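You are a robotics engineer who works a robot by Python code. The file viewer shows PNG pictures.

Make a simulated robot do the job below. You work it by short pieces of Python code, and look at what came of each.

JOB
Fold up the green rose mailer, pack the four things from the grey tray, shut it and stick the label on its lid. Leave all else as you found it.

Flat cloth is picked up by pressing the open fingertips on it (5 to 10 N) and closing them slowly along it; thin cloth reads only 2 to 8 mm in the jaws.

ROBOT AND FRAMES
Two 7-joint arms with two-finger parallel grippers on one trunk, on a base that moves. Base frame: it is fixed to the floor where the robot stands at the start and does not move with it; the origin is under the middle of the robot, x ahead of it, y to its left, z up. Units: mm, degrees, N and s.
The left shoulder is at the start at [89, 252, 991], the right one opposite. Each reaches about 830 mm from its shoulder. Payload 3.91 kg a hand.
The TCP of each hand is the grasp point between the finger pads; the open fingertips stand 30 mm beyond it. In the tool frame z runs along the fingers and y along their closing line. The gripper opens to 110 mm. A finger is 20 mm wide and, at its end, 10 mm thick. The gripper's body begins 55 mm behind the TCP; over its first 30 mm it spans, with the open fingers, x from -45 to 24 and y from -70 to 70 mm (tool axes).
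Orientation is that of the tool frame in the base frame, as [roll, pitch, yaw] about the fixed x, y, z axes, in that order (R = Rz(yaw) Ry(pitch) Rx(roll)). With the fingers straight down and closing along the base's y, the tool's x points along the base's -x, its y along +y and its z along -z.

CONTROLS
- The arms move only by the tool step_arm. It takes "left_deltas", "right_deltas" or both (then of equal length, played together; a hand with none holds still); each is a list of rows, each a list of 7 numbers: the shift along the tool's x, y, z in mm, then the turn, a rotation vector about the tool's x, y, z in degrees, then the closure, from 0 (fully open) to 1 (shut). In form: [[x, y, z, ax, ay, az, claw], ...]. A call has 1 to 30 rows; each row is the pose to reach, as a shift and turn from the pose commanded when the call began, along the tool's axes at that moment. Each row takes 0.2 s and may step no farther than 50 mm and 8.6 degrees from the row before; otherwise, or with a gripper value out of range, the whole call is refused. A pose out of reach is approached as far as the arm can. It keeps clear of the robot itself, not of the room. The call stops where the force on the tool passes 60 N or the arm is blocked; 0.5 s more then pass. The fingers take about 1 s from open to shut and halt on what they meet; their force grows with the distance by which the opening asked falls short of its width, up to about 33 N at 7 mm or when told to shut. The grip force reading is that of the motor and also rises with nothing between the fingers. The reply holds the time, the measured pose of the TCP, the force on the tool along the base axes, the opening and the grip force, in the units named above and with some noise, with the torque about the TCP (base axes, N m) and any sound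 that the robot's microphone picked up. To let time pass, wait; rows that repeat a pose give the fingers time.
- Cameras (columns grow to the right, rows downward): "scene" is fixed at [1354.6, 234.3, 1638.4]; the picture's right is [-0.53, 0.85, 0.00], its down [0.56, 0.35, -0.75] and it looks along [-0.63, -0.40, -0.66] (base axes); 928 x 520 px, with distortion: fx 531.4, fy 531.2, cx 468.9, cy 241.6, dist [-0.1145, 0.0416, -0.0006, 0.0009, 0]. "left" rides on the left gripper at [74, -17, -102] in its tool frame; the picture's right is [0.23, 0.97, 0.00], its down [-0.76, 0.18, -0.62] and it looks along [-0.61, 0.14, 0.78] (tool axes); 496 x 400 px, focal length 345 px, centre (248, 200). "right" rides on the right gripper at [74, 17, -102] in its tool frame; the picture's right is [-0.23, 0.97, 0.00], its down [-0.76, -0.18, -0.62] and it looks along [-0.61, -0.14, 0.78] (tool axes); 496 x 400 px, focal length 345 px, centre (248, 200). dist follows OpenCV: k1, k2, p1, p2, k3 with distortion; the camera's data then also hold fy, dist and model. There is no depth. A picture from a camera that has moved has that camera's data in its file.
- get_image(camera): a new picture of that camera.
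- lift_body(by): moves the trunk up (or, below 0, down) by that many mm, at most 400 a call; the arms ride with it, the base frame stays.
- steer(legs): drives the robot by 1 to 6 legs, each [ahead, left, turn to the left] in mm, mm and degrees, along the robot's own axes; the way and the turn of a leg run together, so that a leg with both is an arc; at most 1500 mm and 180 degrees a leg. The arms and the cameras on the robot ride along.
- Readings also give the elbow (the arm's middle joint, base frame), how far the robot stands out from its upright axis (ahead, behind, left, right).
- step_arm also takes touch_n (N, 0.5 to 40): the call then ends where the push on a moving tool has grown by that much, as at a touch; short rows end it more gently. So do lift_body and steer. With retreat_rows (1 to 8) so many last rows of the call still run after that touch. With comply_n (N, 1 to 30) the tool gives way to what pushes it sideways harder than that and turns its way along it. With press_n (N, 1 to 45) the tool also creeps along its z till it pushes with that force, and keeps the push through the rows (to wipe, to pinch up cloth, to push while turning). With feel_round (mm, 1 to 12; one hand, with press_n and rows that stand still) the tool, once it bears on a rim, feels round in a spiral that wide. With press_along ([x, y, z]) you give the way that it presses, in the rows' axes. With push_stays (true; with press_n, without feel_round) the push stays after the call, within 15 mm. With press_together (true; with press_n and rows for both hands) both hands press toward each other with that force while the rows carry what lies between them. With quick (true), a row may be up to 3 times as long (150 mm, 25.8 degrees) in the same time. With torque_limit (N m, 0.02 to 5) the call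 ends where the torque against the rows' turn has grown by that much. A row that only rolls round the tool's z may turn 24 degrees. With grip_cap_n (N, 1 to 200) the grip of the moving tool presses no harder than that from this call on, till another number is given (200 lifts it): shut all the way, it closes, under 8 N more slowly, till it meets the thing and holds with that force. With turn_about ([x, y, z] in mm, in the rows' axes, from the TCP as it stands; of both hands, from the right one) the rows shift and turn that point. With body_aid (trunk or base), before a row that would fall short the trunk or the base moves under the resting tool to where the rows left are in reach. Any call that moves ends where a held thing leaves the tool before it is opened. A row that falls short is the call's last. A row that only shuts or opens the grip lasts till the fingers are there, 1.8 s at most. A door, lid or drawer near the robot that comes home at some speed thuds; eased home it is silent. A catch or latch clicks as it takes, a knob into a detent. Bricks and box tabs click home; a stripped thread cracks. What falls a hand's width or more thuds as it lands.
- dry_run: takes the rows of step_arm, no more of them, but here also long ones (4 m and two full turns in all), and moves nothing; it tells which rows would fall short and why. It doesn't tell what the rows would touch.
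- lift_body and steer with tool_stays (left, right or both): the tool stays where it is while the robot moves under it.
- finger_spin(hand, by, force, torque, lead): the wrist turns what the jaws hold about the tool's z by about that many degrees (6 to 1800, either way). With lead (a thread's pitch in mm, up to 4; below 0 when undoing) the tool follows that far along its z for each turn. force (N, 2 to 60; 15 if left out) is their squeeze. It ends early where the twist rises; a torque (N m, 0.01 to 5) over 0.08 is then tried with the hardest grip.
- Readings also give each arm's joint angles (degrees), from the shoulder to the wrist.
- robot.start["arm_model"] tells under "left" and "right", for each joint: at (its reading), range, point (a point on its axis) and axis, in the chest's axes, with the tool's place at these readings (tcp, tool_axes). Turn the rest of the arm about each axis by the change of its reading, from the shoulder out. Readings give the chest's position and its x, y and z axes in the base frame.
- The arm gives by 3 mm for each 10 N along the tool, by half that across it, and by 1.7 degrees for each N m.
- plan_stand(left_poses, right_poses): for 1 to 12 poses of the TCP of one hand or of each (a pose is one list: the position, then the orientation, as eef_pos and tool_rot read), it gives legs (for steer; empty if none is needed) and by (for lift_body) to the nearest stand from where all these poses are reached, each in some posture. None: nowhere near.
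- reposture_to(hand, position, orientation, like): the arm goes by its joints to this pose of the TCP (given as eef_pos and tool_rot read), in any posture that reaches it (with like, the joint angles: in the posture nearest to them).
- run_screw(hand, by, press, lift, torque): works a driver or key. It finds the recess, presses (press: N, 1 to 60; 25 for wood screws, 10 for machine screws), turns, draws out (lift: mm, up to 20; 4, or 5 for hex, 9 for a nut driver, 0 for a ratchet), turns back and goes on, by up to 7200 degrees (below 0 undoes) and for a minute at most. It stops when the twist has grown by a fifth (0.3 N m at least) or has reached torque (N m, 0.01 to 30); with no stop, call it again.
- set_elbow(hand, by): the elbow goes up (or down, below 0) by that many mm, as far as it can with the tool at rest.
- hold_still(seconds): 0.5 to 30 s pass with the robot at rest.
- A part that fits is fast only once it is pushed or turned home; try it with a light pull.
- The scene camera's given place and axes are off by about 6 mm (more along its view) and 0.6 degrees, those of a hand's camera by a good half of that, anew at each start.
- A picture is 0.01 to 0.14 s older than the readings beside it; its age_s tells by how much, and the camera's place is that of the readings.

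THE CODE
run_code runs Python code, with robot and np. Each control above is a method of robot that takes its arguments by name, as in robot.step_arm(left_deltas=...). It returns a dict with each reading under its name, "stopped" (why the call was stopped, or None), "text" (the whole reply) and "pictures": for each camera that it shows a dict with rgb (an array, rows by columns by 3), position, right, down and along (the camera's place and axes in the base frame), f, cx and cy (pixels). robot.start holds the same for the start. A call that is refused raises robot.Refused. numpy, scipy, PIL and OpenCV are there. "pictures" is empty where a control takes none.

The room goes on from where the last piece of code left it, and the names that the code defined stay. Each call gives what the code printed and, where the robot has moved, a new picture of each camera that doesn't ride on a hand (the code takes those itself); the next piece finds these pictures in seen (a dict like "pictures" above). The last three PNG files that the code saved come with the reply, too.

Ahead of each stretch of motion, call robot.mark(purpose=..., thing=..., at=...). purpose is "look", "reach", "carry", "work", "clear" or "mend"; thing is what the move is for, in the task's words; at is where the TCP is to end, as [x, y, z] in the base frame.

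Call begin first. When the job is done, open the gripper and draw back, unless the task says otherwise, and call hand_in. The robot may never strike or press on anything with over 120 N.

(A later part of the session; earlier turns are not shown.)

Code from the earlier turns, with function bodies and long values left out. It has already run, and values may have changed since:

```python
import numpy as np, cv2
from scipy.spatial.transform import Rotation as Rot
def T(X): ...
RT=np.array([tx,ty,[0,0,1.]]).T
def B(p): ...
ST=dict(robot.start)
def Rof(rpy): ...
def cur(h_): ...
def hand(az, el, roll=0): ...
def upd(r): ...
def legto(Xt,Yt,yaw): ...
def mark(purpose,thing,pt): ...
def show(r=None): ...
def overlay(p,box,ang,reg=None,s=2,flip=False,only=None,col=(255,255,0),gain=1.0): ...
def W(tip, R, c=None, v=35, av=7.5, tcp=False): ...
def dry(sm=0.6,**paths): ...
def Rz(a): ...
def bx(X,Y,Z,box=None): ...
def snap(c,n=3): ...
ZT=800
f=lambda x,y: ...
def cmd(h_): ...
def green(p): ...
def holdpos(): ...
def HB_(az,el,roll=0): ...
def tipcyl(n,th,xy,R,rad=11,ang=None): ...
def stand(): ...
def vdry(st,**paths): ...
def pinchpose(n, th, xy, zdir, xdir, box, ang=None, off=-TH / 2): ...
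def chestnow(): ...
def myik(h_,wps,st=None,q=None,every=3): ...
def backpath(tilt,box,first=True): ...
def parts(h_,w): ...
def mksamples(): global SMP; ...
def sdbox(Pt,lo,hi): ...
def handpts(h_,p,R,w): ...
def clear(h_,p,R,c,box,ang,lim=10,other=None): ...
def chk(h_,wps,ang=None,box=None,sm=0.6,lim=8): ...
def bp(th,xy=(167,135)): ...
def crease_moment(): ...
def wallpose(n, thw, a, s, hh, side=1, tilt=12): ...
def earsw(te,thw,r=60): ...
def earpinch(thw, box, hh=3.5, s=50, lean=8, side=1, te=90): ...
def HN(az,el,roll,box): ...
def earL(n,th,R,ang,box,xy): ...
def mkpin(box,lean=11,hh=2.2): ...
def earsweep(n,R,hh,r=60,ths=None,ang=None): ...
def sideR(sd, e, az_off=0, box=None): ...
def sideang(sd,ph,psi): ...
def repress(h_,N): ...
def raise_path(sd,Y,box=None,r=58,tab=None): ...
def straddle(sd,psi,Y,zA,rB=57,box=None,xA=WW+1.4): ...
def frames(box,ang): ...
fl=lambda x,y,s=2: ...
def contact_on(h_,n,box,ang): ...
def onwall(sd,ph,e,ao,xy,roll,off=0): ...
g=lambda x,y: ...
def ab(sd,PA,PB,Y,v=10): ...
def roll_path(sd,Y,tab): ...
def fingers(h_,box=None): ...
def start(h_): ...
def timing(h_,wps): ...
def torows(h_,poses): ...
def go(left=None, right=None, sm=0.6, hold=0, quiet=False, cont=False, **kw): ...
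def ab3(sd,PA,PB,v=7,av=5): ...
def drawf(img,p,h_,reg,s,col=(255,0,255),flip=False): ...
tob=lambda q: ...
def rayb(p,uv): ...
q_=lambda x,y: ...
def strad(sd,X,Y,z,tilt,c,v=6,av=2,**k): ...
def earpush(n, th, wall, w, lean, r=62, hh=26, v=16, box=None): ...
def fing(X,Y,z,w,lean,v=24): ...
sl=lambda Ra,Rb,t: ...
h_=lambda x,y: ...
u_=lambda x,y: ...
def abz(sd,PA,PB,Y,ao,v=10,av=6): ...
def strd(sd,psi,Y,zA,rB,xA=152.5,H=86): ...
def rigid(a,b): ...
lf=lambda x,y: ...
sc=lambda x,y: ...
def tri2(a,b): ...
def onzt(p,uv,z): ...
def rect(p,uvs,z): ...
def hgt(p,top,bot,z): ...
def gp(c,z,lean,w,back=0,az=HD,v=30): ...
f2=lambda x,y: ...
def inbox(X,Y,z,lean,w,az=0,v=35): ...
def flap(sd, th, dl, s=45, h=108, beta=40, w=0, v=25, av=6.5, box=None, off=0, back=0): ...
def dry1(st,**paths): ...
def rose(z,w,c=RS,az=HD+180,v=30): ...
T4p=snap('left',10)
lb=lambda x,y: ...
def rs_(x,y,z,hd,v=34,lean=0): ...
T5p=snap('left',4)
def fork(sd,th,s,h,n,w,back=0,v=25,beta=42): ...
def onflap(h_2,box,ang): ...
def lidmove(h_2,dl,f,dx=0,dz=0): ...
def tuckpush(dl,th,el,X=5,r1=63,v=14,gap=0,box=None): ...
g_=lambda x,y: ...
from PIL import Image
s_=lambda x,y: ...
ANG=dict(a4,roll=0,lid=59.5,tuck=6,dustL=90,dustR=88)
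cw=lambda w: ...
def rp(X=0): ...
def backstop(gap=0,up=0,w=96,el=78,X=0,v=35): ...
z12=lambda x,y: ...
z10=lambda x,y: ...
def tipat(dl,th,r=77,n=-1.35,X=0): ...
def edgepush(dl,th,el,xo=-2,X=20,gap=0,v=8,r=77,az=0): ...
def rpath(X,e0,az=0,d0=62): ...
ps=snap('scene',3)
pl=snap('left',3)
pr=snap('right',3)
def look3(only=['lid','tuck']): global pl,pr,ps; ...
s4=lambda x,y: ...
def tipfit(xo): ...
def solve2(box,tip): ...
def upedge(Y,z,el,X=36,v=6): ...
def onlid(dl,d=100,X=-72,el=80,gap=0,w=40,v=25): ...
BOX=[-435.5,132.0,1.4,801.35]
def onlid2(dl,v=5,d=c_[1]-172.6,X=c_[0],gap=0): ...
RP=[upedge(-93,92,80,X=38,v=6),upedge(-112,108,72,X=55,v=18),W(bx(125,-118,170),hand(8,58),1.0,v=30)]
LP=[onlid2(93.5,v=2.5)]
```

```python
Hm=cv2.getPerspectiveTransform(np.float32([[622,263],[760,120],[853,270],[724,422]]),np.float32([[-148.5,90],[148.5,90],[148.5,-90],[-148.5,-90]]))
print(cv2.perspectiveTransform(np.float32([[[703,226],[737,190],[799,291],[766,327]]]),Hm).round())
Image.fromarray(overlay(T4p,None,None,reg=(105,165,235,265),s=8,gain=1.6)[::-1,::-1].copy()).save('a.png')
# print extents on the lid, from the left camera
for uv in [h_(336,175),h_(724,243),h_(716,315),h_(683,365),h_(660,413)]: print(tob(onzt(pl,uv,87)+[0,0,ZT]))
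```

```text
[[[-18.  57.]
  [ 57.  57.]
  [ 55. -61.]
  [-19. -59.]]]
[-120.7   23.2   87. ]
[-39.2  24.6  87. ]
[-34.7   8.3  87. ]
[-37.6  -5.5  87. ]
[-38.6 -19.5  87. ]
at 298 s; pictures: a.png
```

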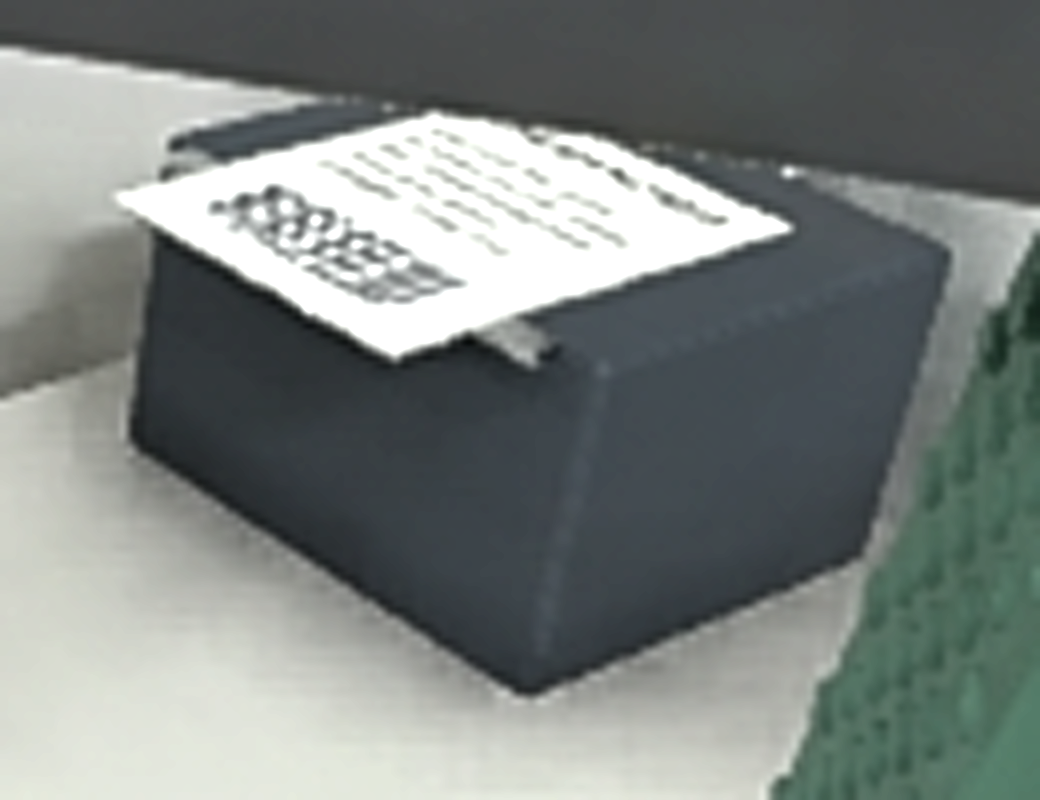

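```python
def campic(tcp,rot,like):
    R=Rof(rot);p0,R0=np.array(ST['right_eef_pos']),Rof(ST['right_tool_rot']);M=R@R0.T;q=dict(like)
    q['position']=M@(np.array(like['position'])-p0)+tcp
    for k in('right','down','along'): q[k]=M@np.array(like[k])
    return q
pq=campic(np.array([783.1,122.8,915.5]),[-179.9,-6.8,-76.3],pr)
for nm,uv in dict(brushL=(200,412),brushR=(358,385),bristle=(358,355),panA=(286,447),panB=(385,432),handle=(245,520),toeL=(592,303),toeR=(648,300),heel=(592,410),wall=(200,490)).items(): print(nm,onzt(pq,h_(*uv),-790)[:2].round())
for nm,uv in dict(a=(953,275),b=(900,380),c=(828,360),d=(888,250),h=(805,415)).items(): print(nm,onzt(T5p,h_(*uv),-790)[:2].round())
def lab(d=0,dz=0,dx=0,el=8,az=0,w=40,v=35): 
    R_=hand(az,el,90);return W(np.array([-1029+dx,511,75+dz])-d*R_[:,2],R_,cw(w),v=v)
A0=W([-640,130,230],hand(0,60,35),cw(30))
for st in [(-560,-380,-20),(-580,-370,-12),(-590,-350,-5),(-570,-400,-15),(-540,-370,-15)]:
    sh=np.r_[np.array(st[:2])+Rz(st[2])[:2,:2]@[-252,89],991];g=lab()
    s0=stand();Rd=Rz(st[2]-s0[2]);A1=dict(A0,p=Rd@(A0['p']-[s0[0],s0[1],0])+[st[0],st[1],0],R=Rd@A0['R'])
    print(st,round(np.linalg.norm(sh-(g['p']-190*g['R'][:,2]))),dry1(st,left=[A1,W([-975,370,135],hand(0,22,90),cw(40),v=60),lab(50),lab()]))
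```

```text
brushL [-1082.  -434.]
brushR [-784. -439.]
bristle [-765. -383.]
panA [-959. -538.]
panB [-769. -543.]
handle [-1109.  -690.]
toeL [-366. -371.]
toeR [-278. -384.]
heel [-397. -572.]
wall [-1163.  -601.]
a [-753. -759.]
b [-968. -814.]
c [-966. -658.]
d [-744. -626.]
h [-1095.  -691.]
(-560, -380, -20) 574 dry 19 left hand would fall short: row 17, 18, 19 (row 17: joint 1, 5 at its end (1 is at the shoulder); short by 11.0 mm and 1.0 degrees; another posture of the arm reac
(-580, -370, -12) 575 dry 19 every row is in reach
(-590, -350, -5) 574 dry 20 every row is in reach
(-570, -400, -15) 598 dry 19 every row is in reach
(-540, -370, -15) 584 dry 19 every row is in reach
at 298 s; pictures: scene
```

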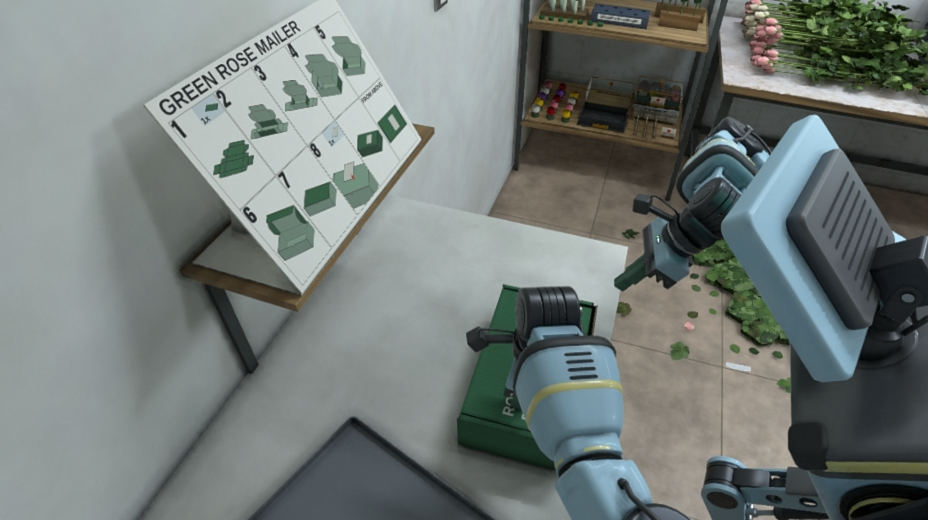

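```python
def lab(d=0,dz=0,dx=0,el=8,az=-8,w=40,v=35): 
    R_=hand(az,el,90);return W(np.array([-1029+dx,511,75+dz])-d*R_[:,2],R_,cw(w),v=v)
print(hand(-8,8,90).round(2))
st=(-535,-350,-8)
pL,RL=cur('left');tipL=pL+30*RL[:,2]-[0,0,ZT]
A0=W([-720,170,190],hand(-6,52,42),cw(40),v=35)
s0=stand();Rd=Rz(st[2]-s0[2]);A1=dict(A0,p=Rd@(A0['p']-[s0[0],s0[1],0])+[st[0],st[1],0],R=Rd@A0['R'])
print(A1['p'],dry1(st,left=[A1,W([-975,370,135],hand(-8,22,90),cw(40),v=60),lab(50),lab(),lab(0,30),lab(130,60)]))
LP=[W(tipL+[0,0,8],RL,cw(14),v=6),W(tipL+[-25,0,45],hand(0,80,4),cw(20),v=25),A0]
print(dry(left=LP));chk('left',LP,lim=6)
```

```text
[[ 0.99 -0.02  0.14]
 [-0.14 -0.14  0.98]
 [ 0.   -0.99 -0.14]]
[-780.8561642   279.38854145 1013.64032261] dry 25 every row is in reach
dry 10 every row is in reach
True
at 298 s; pictures: scene
```

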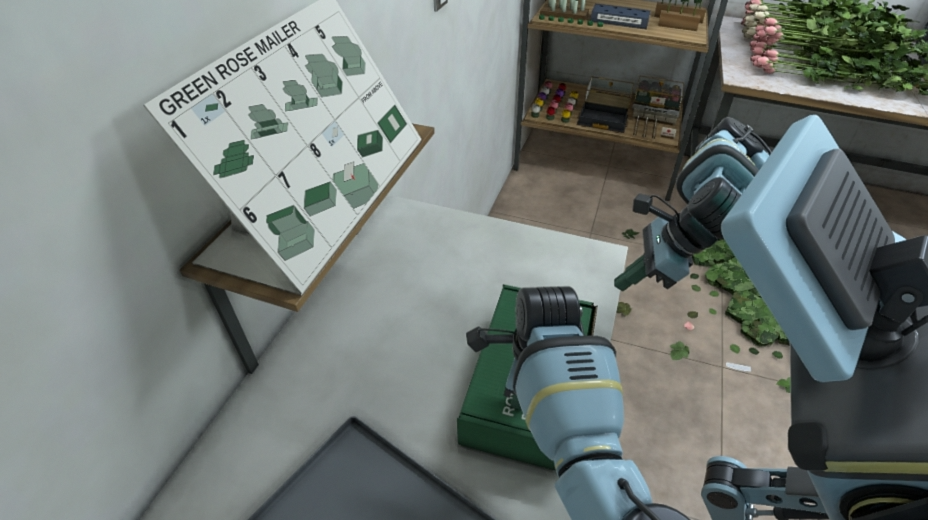

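```python
def lab(d=0,dz=0,dx=0,el=8,az=8,w=40,v=35): 
    R_=hand(az,el,90);return W(np.array([-1029+dx,511,75+dz])-d*R_[:,2],R_,cw(w),v=v)
A0=W([-720,170,190],hand(8,52,45),cw(40),v=35)
A1=dict(A0,p=Rd@(A0['p']-[s0[0],s0[1],0])+[st[0],st[1],0],R=Rd@A0['R'])
res=dry1(st,left=[A1,W([-975,370,135],hand(8,22,90),cw(40),v=60),lab(50),lab(),lab(0,30),lab(130,60)]);print(res)
LP=[W(tipL+[0,0,8],RL,cw(14),v=6),W(tipL+[-25,0,45],hand(0,80,4),cw(20),v=25),A0]
if dry(left=LP) and 'every' in res:
    mark('clear','mailer lid',A0['p'])
    r=go(left=LP)
    look3()
```

```text
dry 23 every row is in reach
dry 9 every row is in reach
left tcp [-712.7  153.5 1011.2] tip [-715.4  171.7  187.5] z [-0.09  0.61 -0.79] F [-0.3 -0.5 -0.5] w 40.3 g 0.0 q [ 151   57  -91  108 -105   88   17]
right tcp [-303.2    2.8  995.2] tip [-305.3   18.6  169.8] z [-0.07  0.53 -0.85] F [ 0.2 -0.3 -0.1] w 0.0 g 25.9 q [146  35 -78 123 -95  93  75]
t 300.3 ["left joints allow a turn about the tool's z of: [190.0, -160.0]"]
at 300 s; pictures: scene, a.png, b.png, c.png
```

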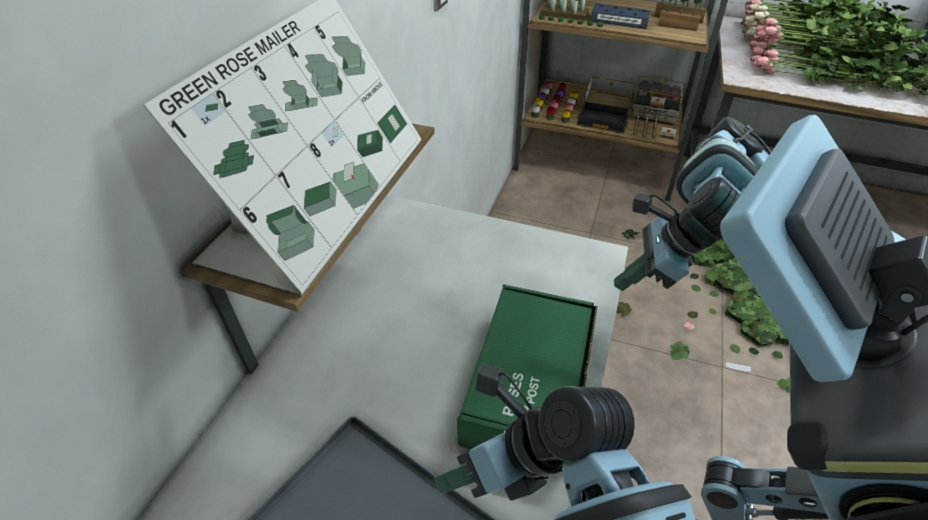

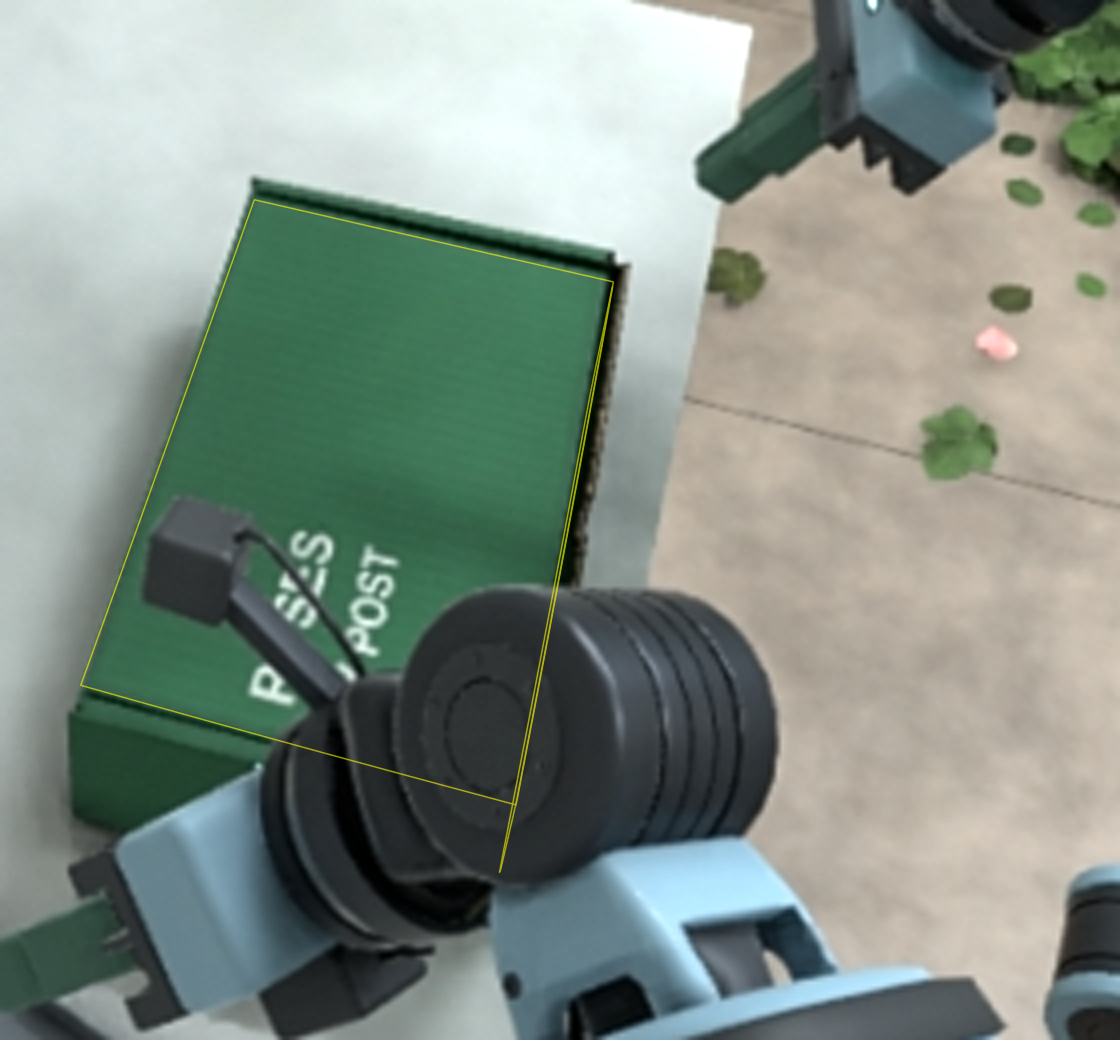

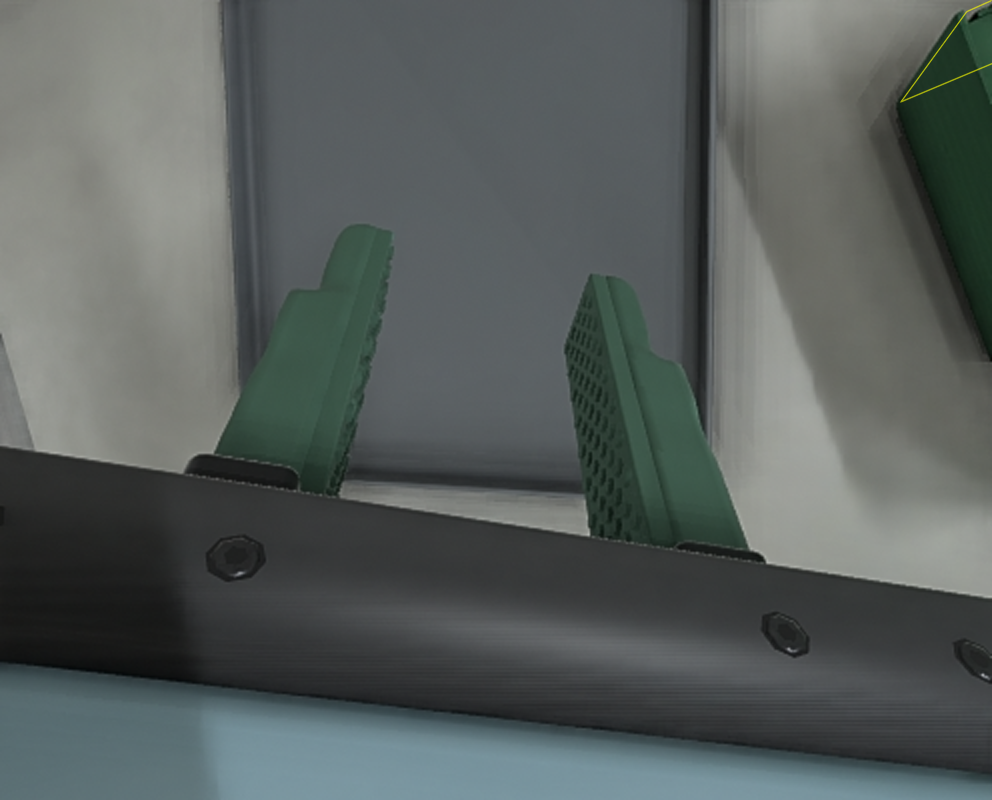

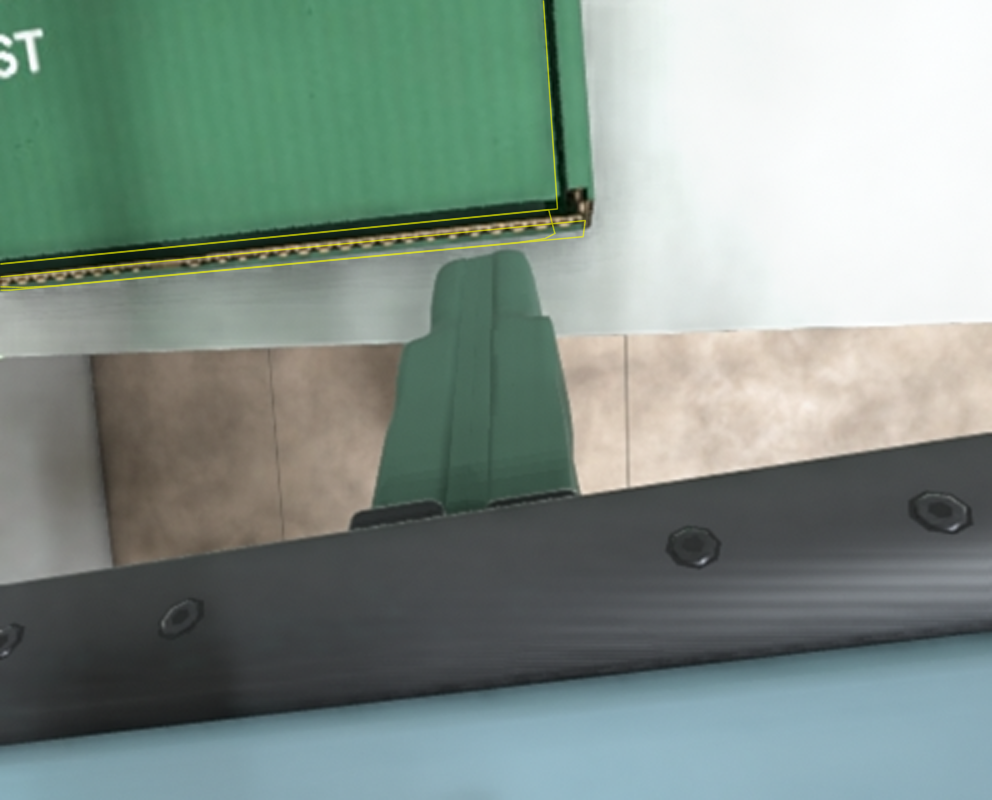

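```python
e=T(ST['left_elbow']);s0=stand();Rd=Rz(st[2]-s0[2]);print('elbow',e,Rd@(e-[s0[0],s0[1],0])+[st[0],st[1],0],ST['stands out'])
er=T(ST['right_elbow']);print(Rd@(er-[s0[0],s0[1],0])+[st[0],st[1],0])
e2=Rd@(e-[s0[0],s0[1],0])+[st[0],st[1],0]
if e2[0]>-1030:
    mark('reach','label',lab()['p'])
    r=upd(robot.steer(legs=[legto(*st)]));show(r);print(stand(),T(ST['left_elbow']))
    pl=snap('left',3);Image.fromarray(overlay(pl,None,ANG,s=2,gain=1.2)).save('b.png')
```

```text
elbow [-932.58066291 -142.07138054 1077.1       ] [-1007.66835857    -2.06835038  1077.1       ] [626.0, 321.0, 583.0, 488.0]
[ -70.57777783  -52.56333522 1093.        ]
STOPPED: stopped in leg 1: the robot was blocked (the scanner: something stands in the base's way); the commanded pose is now the measured one
left tcp [-735.1  195.2 1010.8] tip [-737.3  213.5  187.1] z [-0.08  0.61 -0.79] F [-0.1 -0.4  0.6] w 40.3 g 0.0 q [ 151   57  -91  108 -105   88   17]
right tcp [-327.4   37.   996.7] tip [-329.1   52.8  171.3] z [-0.06  0.53 -0.85] F [-0.2  0.   0.2] w 0.0 g 26.1 q [146  35 -78 123 -95  93  75]
t 304.0 ['stops so far: 1', "stopped in leg 1: the robot was blocked (the scanner: something stands in the base's way); the commanded pose is now the measured one"]
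[-472.51954748 -425.08334154   -6.3       ] [-959.72002097  -96.75443841 1076.3       ]
at 304 s; pictures: scene, b.png
```

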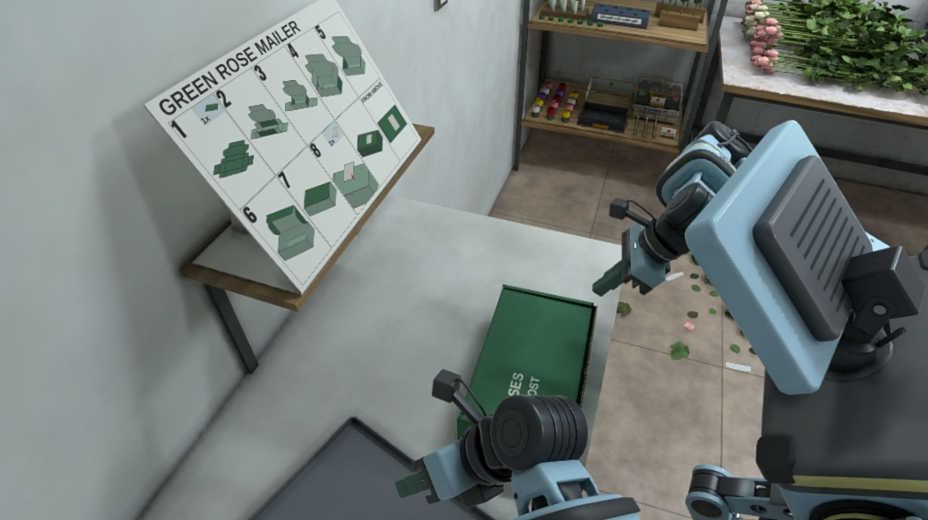

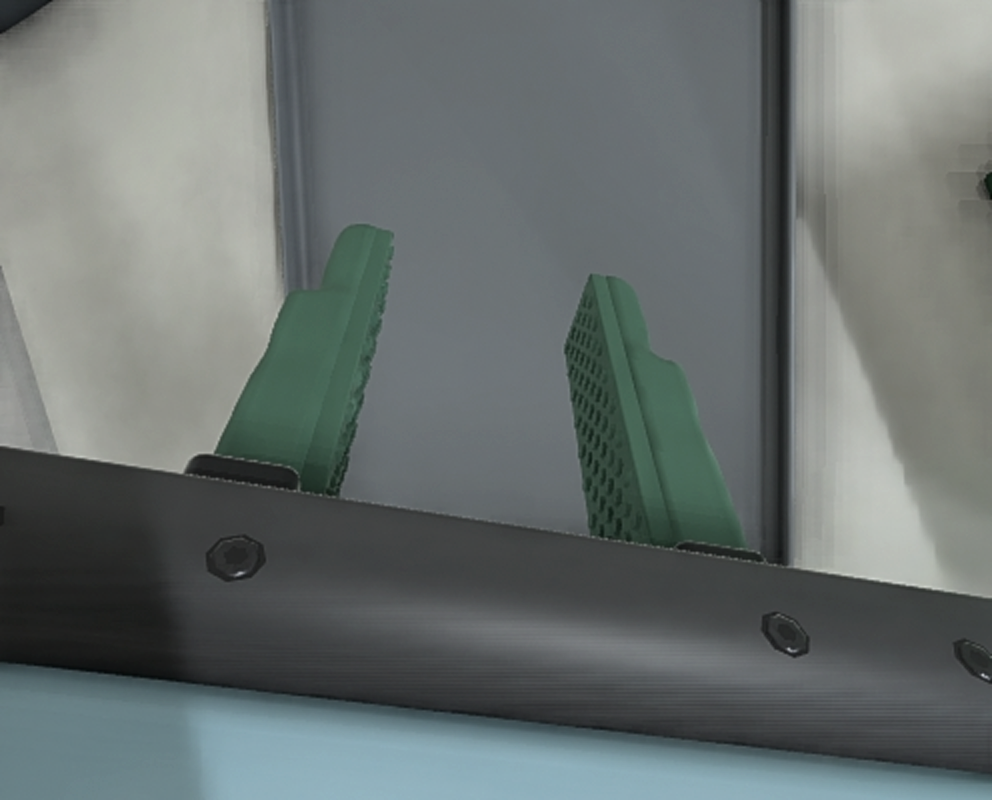

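```python
print(r['text'])
pr=snap('right',3);Image.fromarray(overlay(pr,None,ANG,s=2,gain=1.0)).save('c.png')
def pose6(w):
    return [float(v) for v in B(w['p'])]+[float(v) for v in Rot.from_matrix(RT@w['R']).as_euler('xyz',degrees=True)]
q=robot.plan_stand(left_poses=[pose6(lab()),pose6(lab(50)),pose6(lab(0,30))]);print(q['text'])
dry(left=[W([-975,370,135],hand(8,22,90),cw(40),v=60),lab(50),lab()])
```

```text
clock: 304.0
left_eef_pos: [1149.4, 46.4, 1010.8]
left_tool_rot: [-151.1, -25.4, -121.4]
left_contact_force: [0.0, 0.4, 0.6]
left_ft_torque: [-0.03, -0.01, 0.0]
left_width: 40.3
left_grip_force: 0.0
left_joint angles: [151.3, 57.2, -91.4, 107.8, -104.9, 87.5, 17.0]
left_elbow: [1298.5, 383.3, 1076.3]
right_eef_pos: [715.8, 103.6, 996.7]
right_tool_rot: [179.7, -32.0, -69.5]
right_contact_force: [0.2, 0.0, 0.2]
right_ft_torque: [-0.03, 0.01, 0.01]
right_width: 0.0
right_grip_force: 26.1
right_joint angles: [145.9, 35.3, -78.4, 123.0, -95.1, 92.6, 75.3]
right_elbow: [379.6, 174.2, 1093.0]
trunk travel left (down, up): [-248.0, 266.0]
robot x, y, heading: [747.4, 586.9, -82.6]
stands out: [627.0, 321.0, 584.0, 488.0]
chest position: [759.7, 516.2, 1000.9]
chest axes: [[0.1058, -0.7989, -0.592], [0.9913, 0.1313, 0.0], [0.0777, -0.5869, 0.8059]]
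stops so far: 1
stopped in leg 1: the robot was blocked (the scanner: something stands in the base's way); the commanded pose is now the measured one
legs: [[150.0, -75.0, 0.0], [0.0, 0.0, -15.0]]
by: -100.0
dry 12 left hand would fall short: row 12 (row 12: the arm is stretched; short by 32.0 mm and 0.0 degrees; the last pose is in reach with the trunk moved by -150.0 mm; with body_aid the robot looks for a place from which the rows are in reach)
at 304 s; pictures: scene, c.png
```

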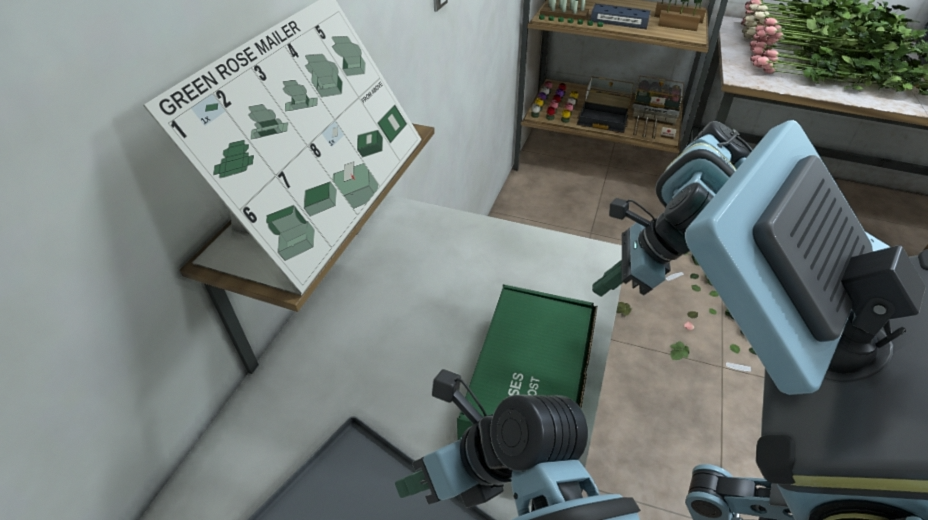

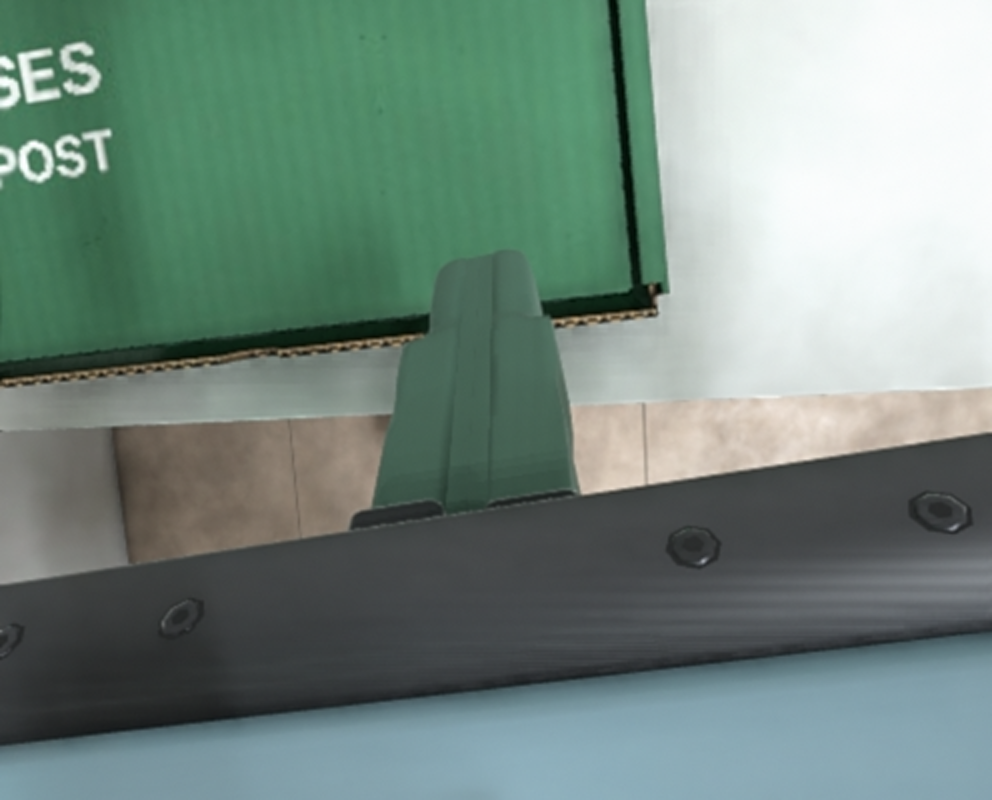

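```python
st=(-460,-355,-10)
s0=stand();Rd=Rz(st[2]-s0[2]);p_,R_=cur('left');A1=dict(p=Rd@(p_-[s0[0],s0[1],0])+[st[0],st[1],0],R=Rd@R_,c=cw(40),v=35,av=7)
res=dry1(st,left=[A1,W([-975,370,135],hand(8,22,90),cw(40),v=60),lab(50),lab(-8),lab(0,30),lab(130,60)]);print(res,legto(*st))
if 'every' in res:
    mark('reach','label',lab()['p'])
    r=upd(robot.steer(legs=[legto(*st)]));show(r);print(stand(),T(ST['left_elbow']))
    pl=snap('left',3);Image.fromarray(overlay(pl,None,ANG,s=2,gain=1.2)).save('b.png')
```

```text
dry 17 every row is in reach [71.16272216999155, -2.4581566729676787, -3.6999999999999886]
left tcp [-684.   278.8 1011.6] tip [-685.2  297.2  187.9] z [-0.04  0.61 -0.79] F [-0.3  0.1  0.1] w 40.3 g 0.0 q [ 151   57  -91  108 -105   88   17]
right tcp [-288.6   96.1  997.4] tip [-289.3  111.9  171.9] z [-0.03  0.53 -0.85] F [-0.6  0.2  0.4] w 0.0 g 25.5 q [146  35 -78 123 -95  93  75]
t 305.5 ['stops so far: 1']
[-463.6895864  -355.08304306   -9.6       ] [-926.4232221     3.10057241 1072.7       ]
at 306 s; pictures: scene, b.png
```

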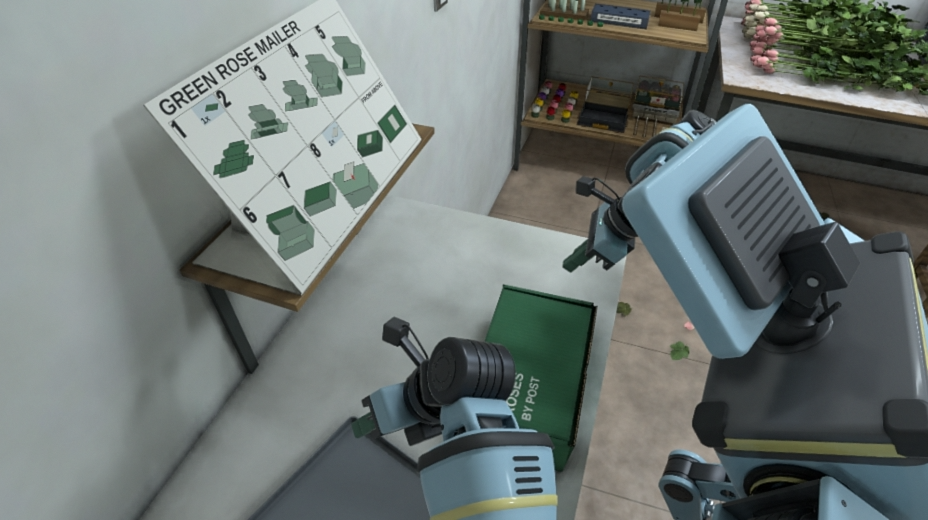

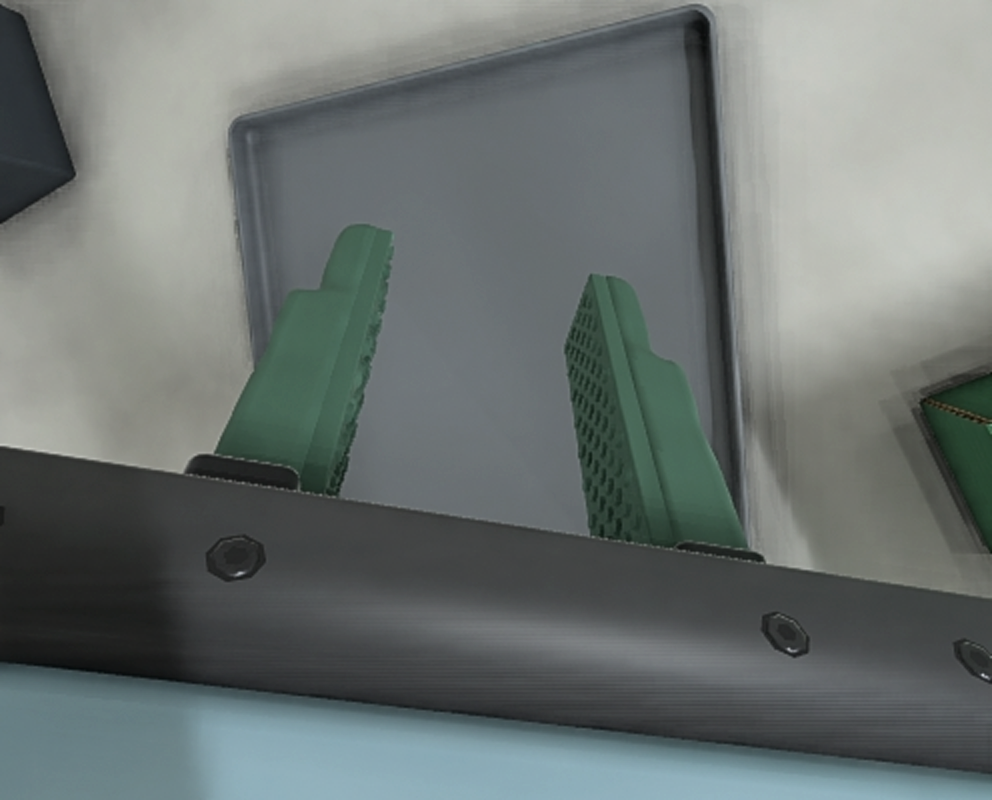

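```python
LP=[W([-840,375,160],hand(8,33,70),cw(40),v=45),W([-972,425,118],hand(8,17,90),cw(40),v=40)]
if dry(left=LP):
    mark('reach','label',lab()['p'])
    r=go(left=LP,hold=1);print(T(ST['left_elbow']))
    pA=snap('left',4);Image.fromarray(np.rot90(overlay(pA,None,ANG,s=2,gain=1.0),-1).copy()).save('b.png')
```

```text
dry 8 every row is in reach
left tcp [-967.9  399.4  928.2] tip [-971.9  427.8  119.4] z [-0.13  0.95 -0.29] F [-0.4 -0.   0.6] w 40.3 g 0.1 q [ 132   80  -98   86 -145   28  -29]
right tcp [-289.1   96.9  995.4] tip [-289.9  112.8  169.9] z [-0.03  0.53 -0.85] F [ 0.2  0.4 -0.2] w 0.0 g 25.9 q [146  35 -79 123 -95  92  75]
t 307.7 ["left joints allow a turn about the tool's z of: [160.0, -210.0]", 'stops so far: 1']
[-997.61578868  -82.47295425  996.8       ]
at 308 s; pictures: scene, b.png
```

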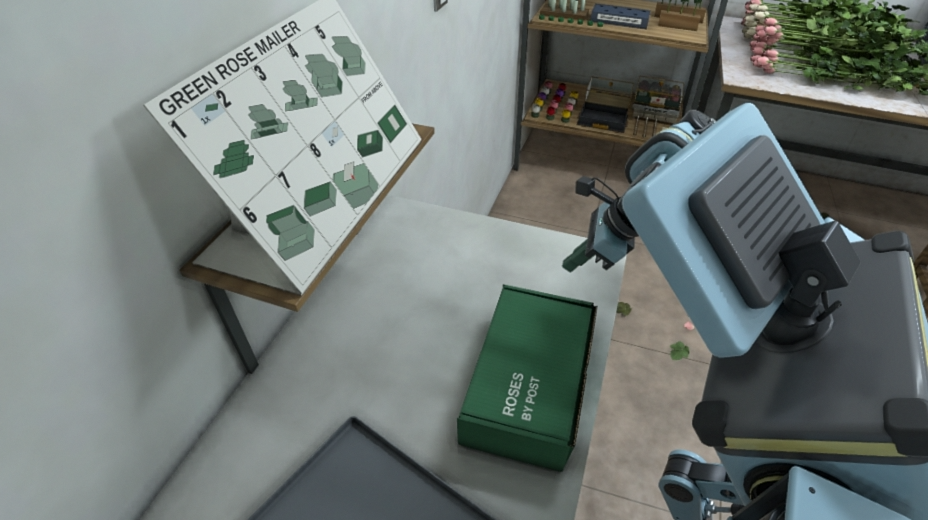

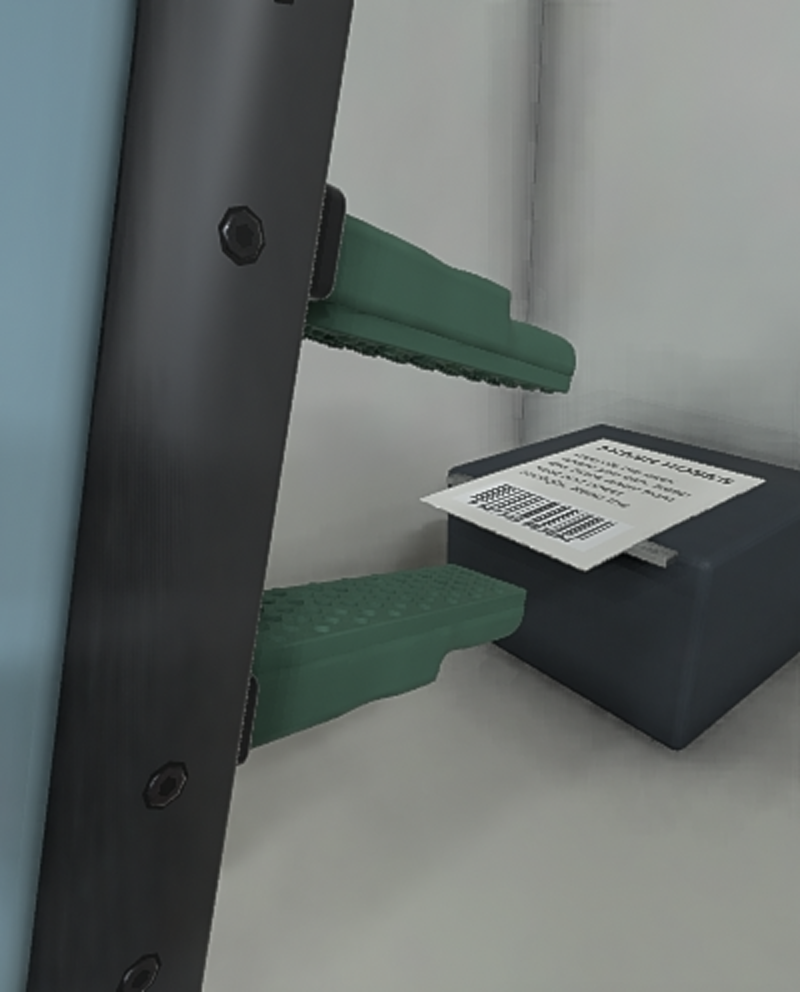

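```python
r_=lambda x,y:h_(y,799-x)
t8=lambda x,y:(105+(1039-x+.5)/8-.5,165+(799-y+.5)/8-.5)
cA=dict(FL=(419,500),FR=(586,571),BR=(765,481),BL=(604,439),db=(680,749),dt=(708,563));cT=dict(FL=(117,198),FR=(397,360),BR=(793,230),BL=(437,113),db=(531,699),dt=(601,367))
for k in cA: print(k,tri2((pA,r_(*cA[k])),(T4p,t8(*cT[k]))))
db=onzt(pA,r_(*cA['db']),0);print(db,onzt(T4p,t8(*cT['db']),0))
for z in (66,70,74,78):
    c={k:onzt(pA,r_(*cA[k]),z) for k in ('FL','FR','BR','BL','dt')}
    print(z,[v[:2].round().tolist() for v in c.values()],[round(np.linalg.norm(c[a]-c[b]),1) for a,b in (('FL','FR'),('FR','BR'),('BR','BL'),('BL','FL'))],onzt(pA,r_(669,557),z-1))
Image.fromarray(np.rot90(overlay(pA,None,ANG,reg=(200,0,310,200),s=6,gain=1.3),-1).copy()).save('b.png')
```

```text
FL (array([-1049.1,   473.8,    80.5]), np.float64(3.0))
FR (array([-983.5,  481.6,   73.6]), np.float64(1.6))
BR (array([-979.1,  600.1,   73.6]), np.float64(1.6))
BL (array([-993.9,  498.9,  110.7]), np.float64(6.2))
db (array([-957.6,  508.1,    6.2]), np.float64(1.0))
dt (array([-959.3,  509.3,   75.6]), np.float64(1.3))
[-960.5  514.9    0. ] [-963.   517.8    0. ]
66 [[-1074.0, 497.0], [-991.0, 493.0], [-986.0, 621.0], [-1069.0, 626.0], [-967.0, 528.0]] [np.float64(83.0), np.float64(127.4), np.float64(83.4), np.float64(128.9)] [-978.6  524.3   65. ]
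70 [[-1067.0, 490.0], [-987.0, 487.0], [-982.0, 609.0], [-1062.0, 614.0], [-964.0, 520.0]] [np.float64(79.9), np.float64(122.6), np.float64(80.2), np.float64(124.0)] [-975.   516.5   69. ]
74 [[-1059.0, 483.0], [-983.0, 480.0], [-978.0, 598.0], [-1055.0, 602.0], [-960.0, 512.0]] [np.float64(76.8), np.float64(117.8), np.float64(77.1), np.float64(119.1)] [-971.3  508.7   73. ]
78 [[-1052.0, 476.0], [-979.0, 473.0], [-974.0, 586.0], [-1048.0, 590.0], [-957.0, 504.0]] [np.float64(73.7), np.float64(113.0), np.float64(74.0), np.float64(114.3)] [-967.7  500.9   77. ]
at 308 s; pictures: b.png
```

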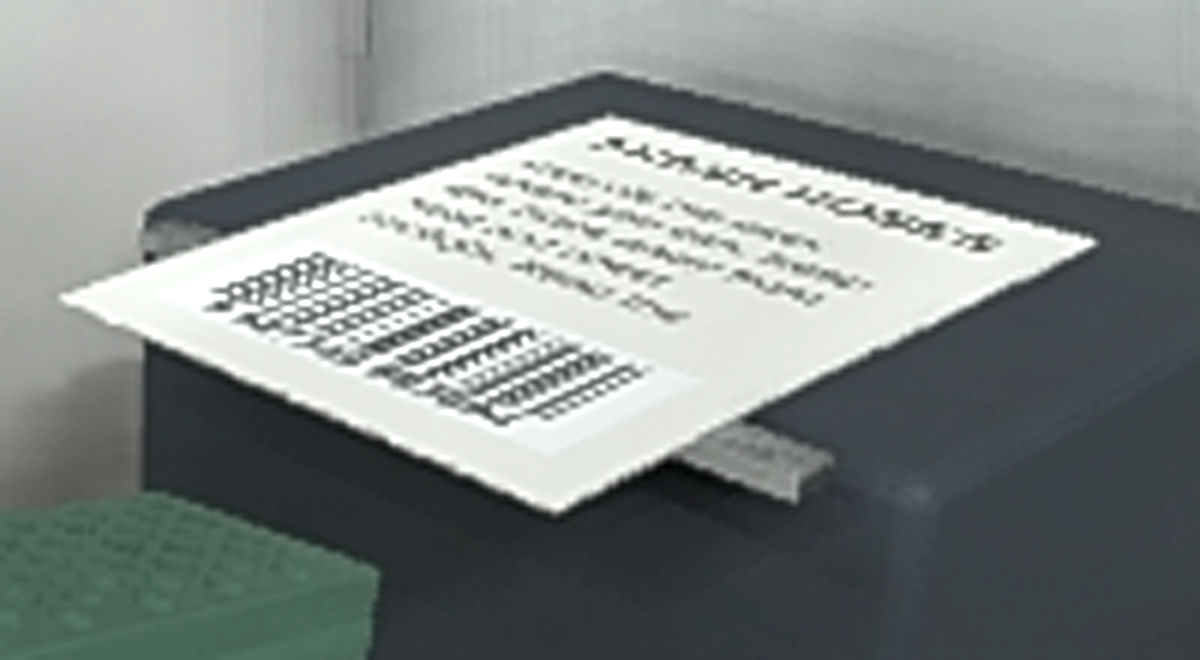

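```python
LE=np.array([-1022.5,483,73.]);LD=np.array([np.sin(np.radians(2.4)),np.cos(np.radians(2.4)),0])
def lab(d=0,dz=0,el=3,az=6,w=34,v=30):
    R_=hand(az,el,90);return W(LE+LD*(20-d)+[0,0,dz],R_,cw(w),v=v)
LP=[lab(42,8,el=7,v=25)]
print(dry(left=LP+[lab(0,v=15),lab(0,20),lab(100,50)]))
print(clear('left',lab()['p'],lab()['R'],cw(34),BOX,ANG,40))
mark('reach','label',lab()['p'])
r=go(left=LP,hold=1);print(T(ST['left_elbow']))
pB=snap('left',4);Image.fromarray(np.rot90(overlay(pB,None,ANG,s=2,gain=1.0),-1).copy()).save('b.png')
```

```text
dry 10 every row is in reach
True
{'body:table': 20, 'wrist:table': 30}
left tcp [-1021.1   430.2   884.1] tip [-1024.1   459.8    80.4] z [-0.1   0.99 -0.12] F [ 0.2 -1.1  0.1] w 34.2 g 0.1 q [  90   72  -54   68 -165    9  -24]
right tcp [-289.4   97.   995.4] tip [-290.1  112.8  169.9] z [-0.03  0.53 -0.85] F [-0.2 -0.6  0.9] w 0.0 g 26.0 q [146  35 -79 123 -95  92  75]
t 309.4 ["left joints allow a turn about the tool's z of: [140.0, -330.0]", 'stops so far: 1']
[-981.3296895   -63.79882847  929.2       ]
at 309 s; pictures: scene, b.png
```

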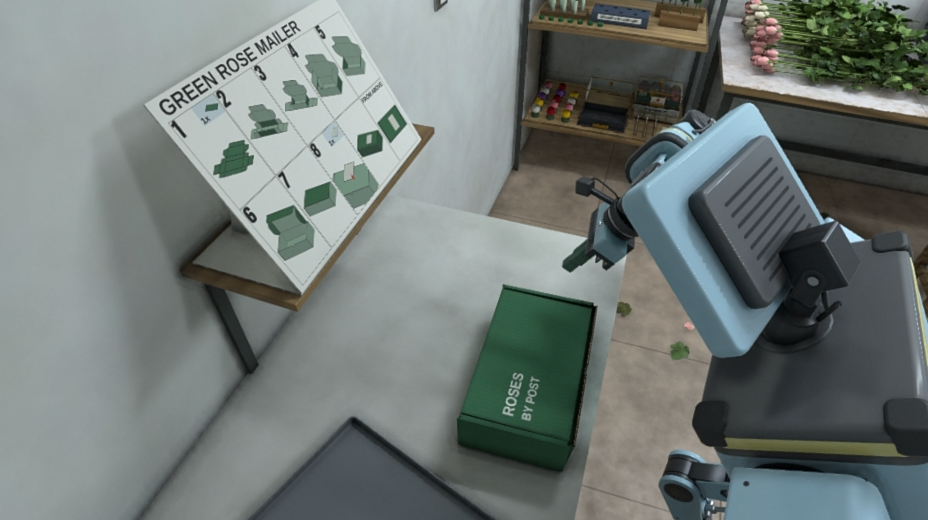

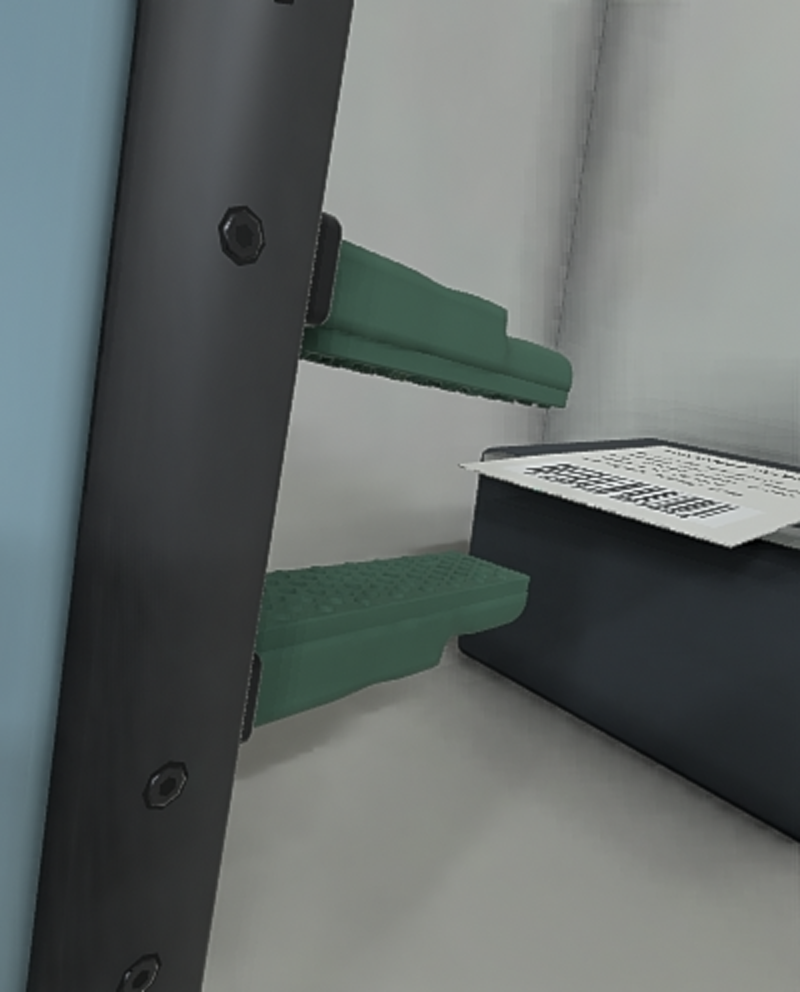

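```python
cB=dict(FL=(458,465),FR=(730,547))
P={}
for k in cB: P[k]=tri2((pB,r_(*cB[k])),(pA,r_(*cA[k])));print(k,P[k])
print(np.linalg.norm(P['FL'][0]-P['FR'][0]))
for z in (71,72,73,74): print(z,onzt(pB,r_(*cB['FL']),z),onzt(pB,r_(*cB['FR']),z))
```

```text
FL (array([-1058.5,   482.5,    74.4]), np.float64(0.2))
FR (array([-983.2,  481. ,   73.3]), np.float64(0.3))
75.3229712637519
71 [-1069.7   496.1    71. ] [-985.9  489.8   71. ]
72 [-1066.3   492.     72. ] [-984.7  485.9   72. ]
73 [-1062.9   487.9    73. ] [-983.4  482.    73. ]
74 [-1059.5   483.9    74. ] [-982.2  478.1   74. ]
at 309 s; pictures: none, as the robot has not moved
```

```python
LE=np.array([-1021.0,482,74.0])
kw=dict(el=4.5,az=12)
LP=[lab(20,1,w=26,v=14,**kw),lab(0,0,w=16,v=9,**kw)]
print(dry(left=LP+[lab(0,15,**kw),lab(100,50,el=12,az=12)]))
mark('reach','label',LP[-1]['p'])
r=go(left=LP,hold=1);print(T(ST['left_elbow']))
pC=snap('left',3);Image.fromarray(np.rot90(overlay(pC,None,ANG,s=2,gain=1.0),-1).copy()).save('b.png')
```

```text
dry 9 every row is in reach
True
left tcp [-1012.5   472.1   875.6] tip [-1018.8   501.4    73.3] z [-0.21  0.97 -0.08] F [ 0.1 -0.6 -0.2] w 16.3 g 0.1 q [  84   55  -28   57 -162   14  -51]
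right tcp [-289.5   97.   995.3] tip [-290.2  112.9  169.8] z [-0.03  0.53 -0.85] F [0.  0.2 0.3] w 0.0 g 25.6 q [146  35 -78 123 -95  93  75]
t 311.3 ["left joints allow a turn about the tool's z of: [120.0, -340.0]", 'stops so far: 1']
[-931.95122952  -17.88730824  871.7       ]
at 311 s; pictures: scene, b.png
```

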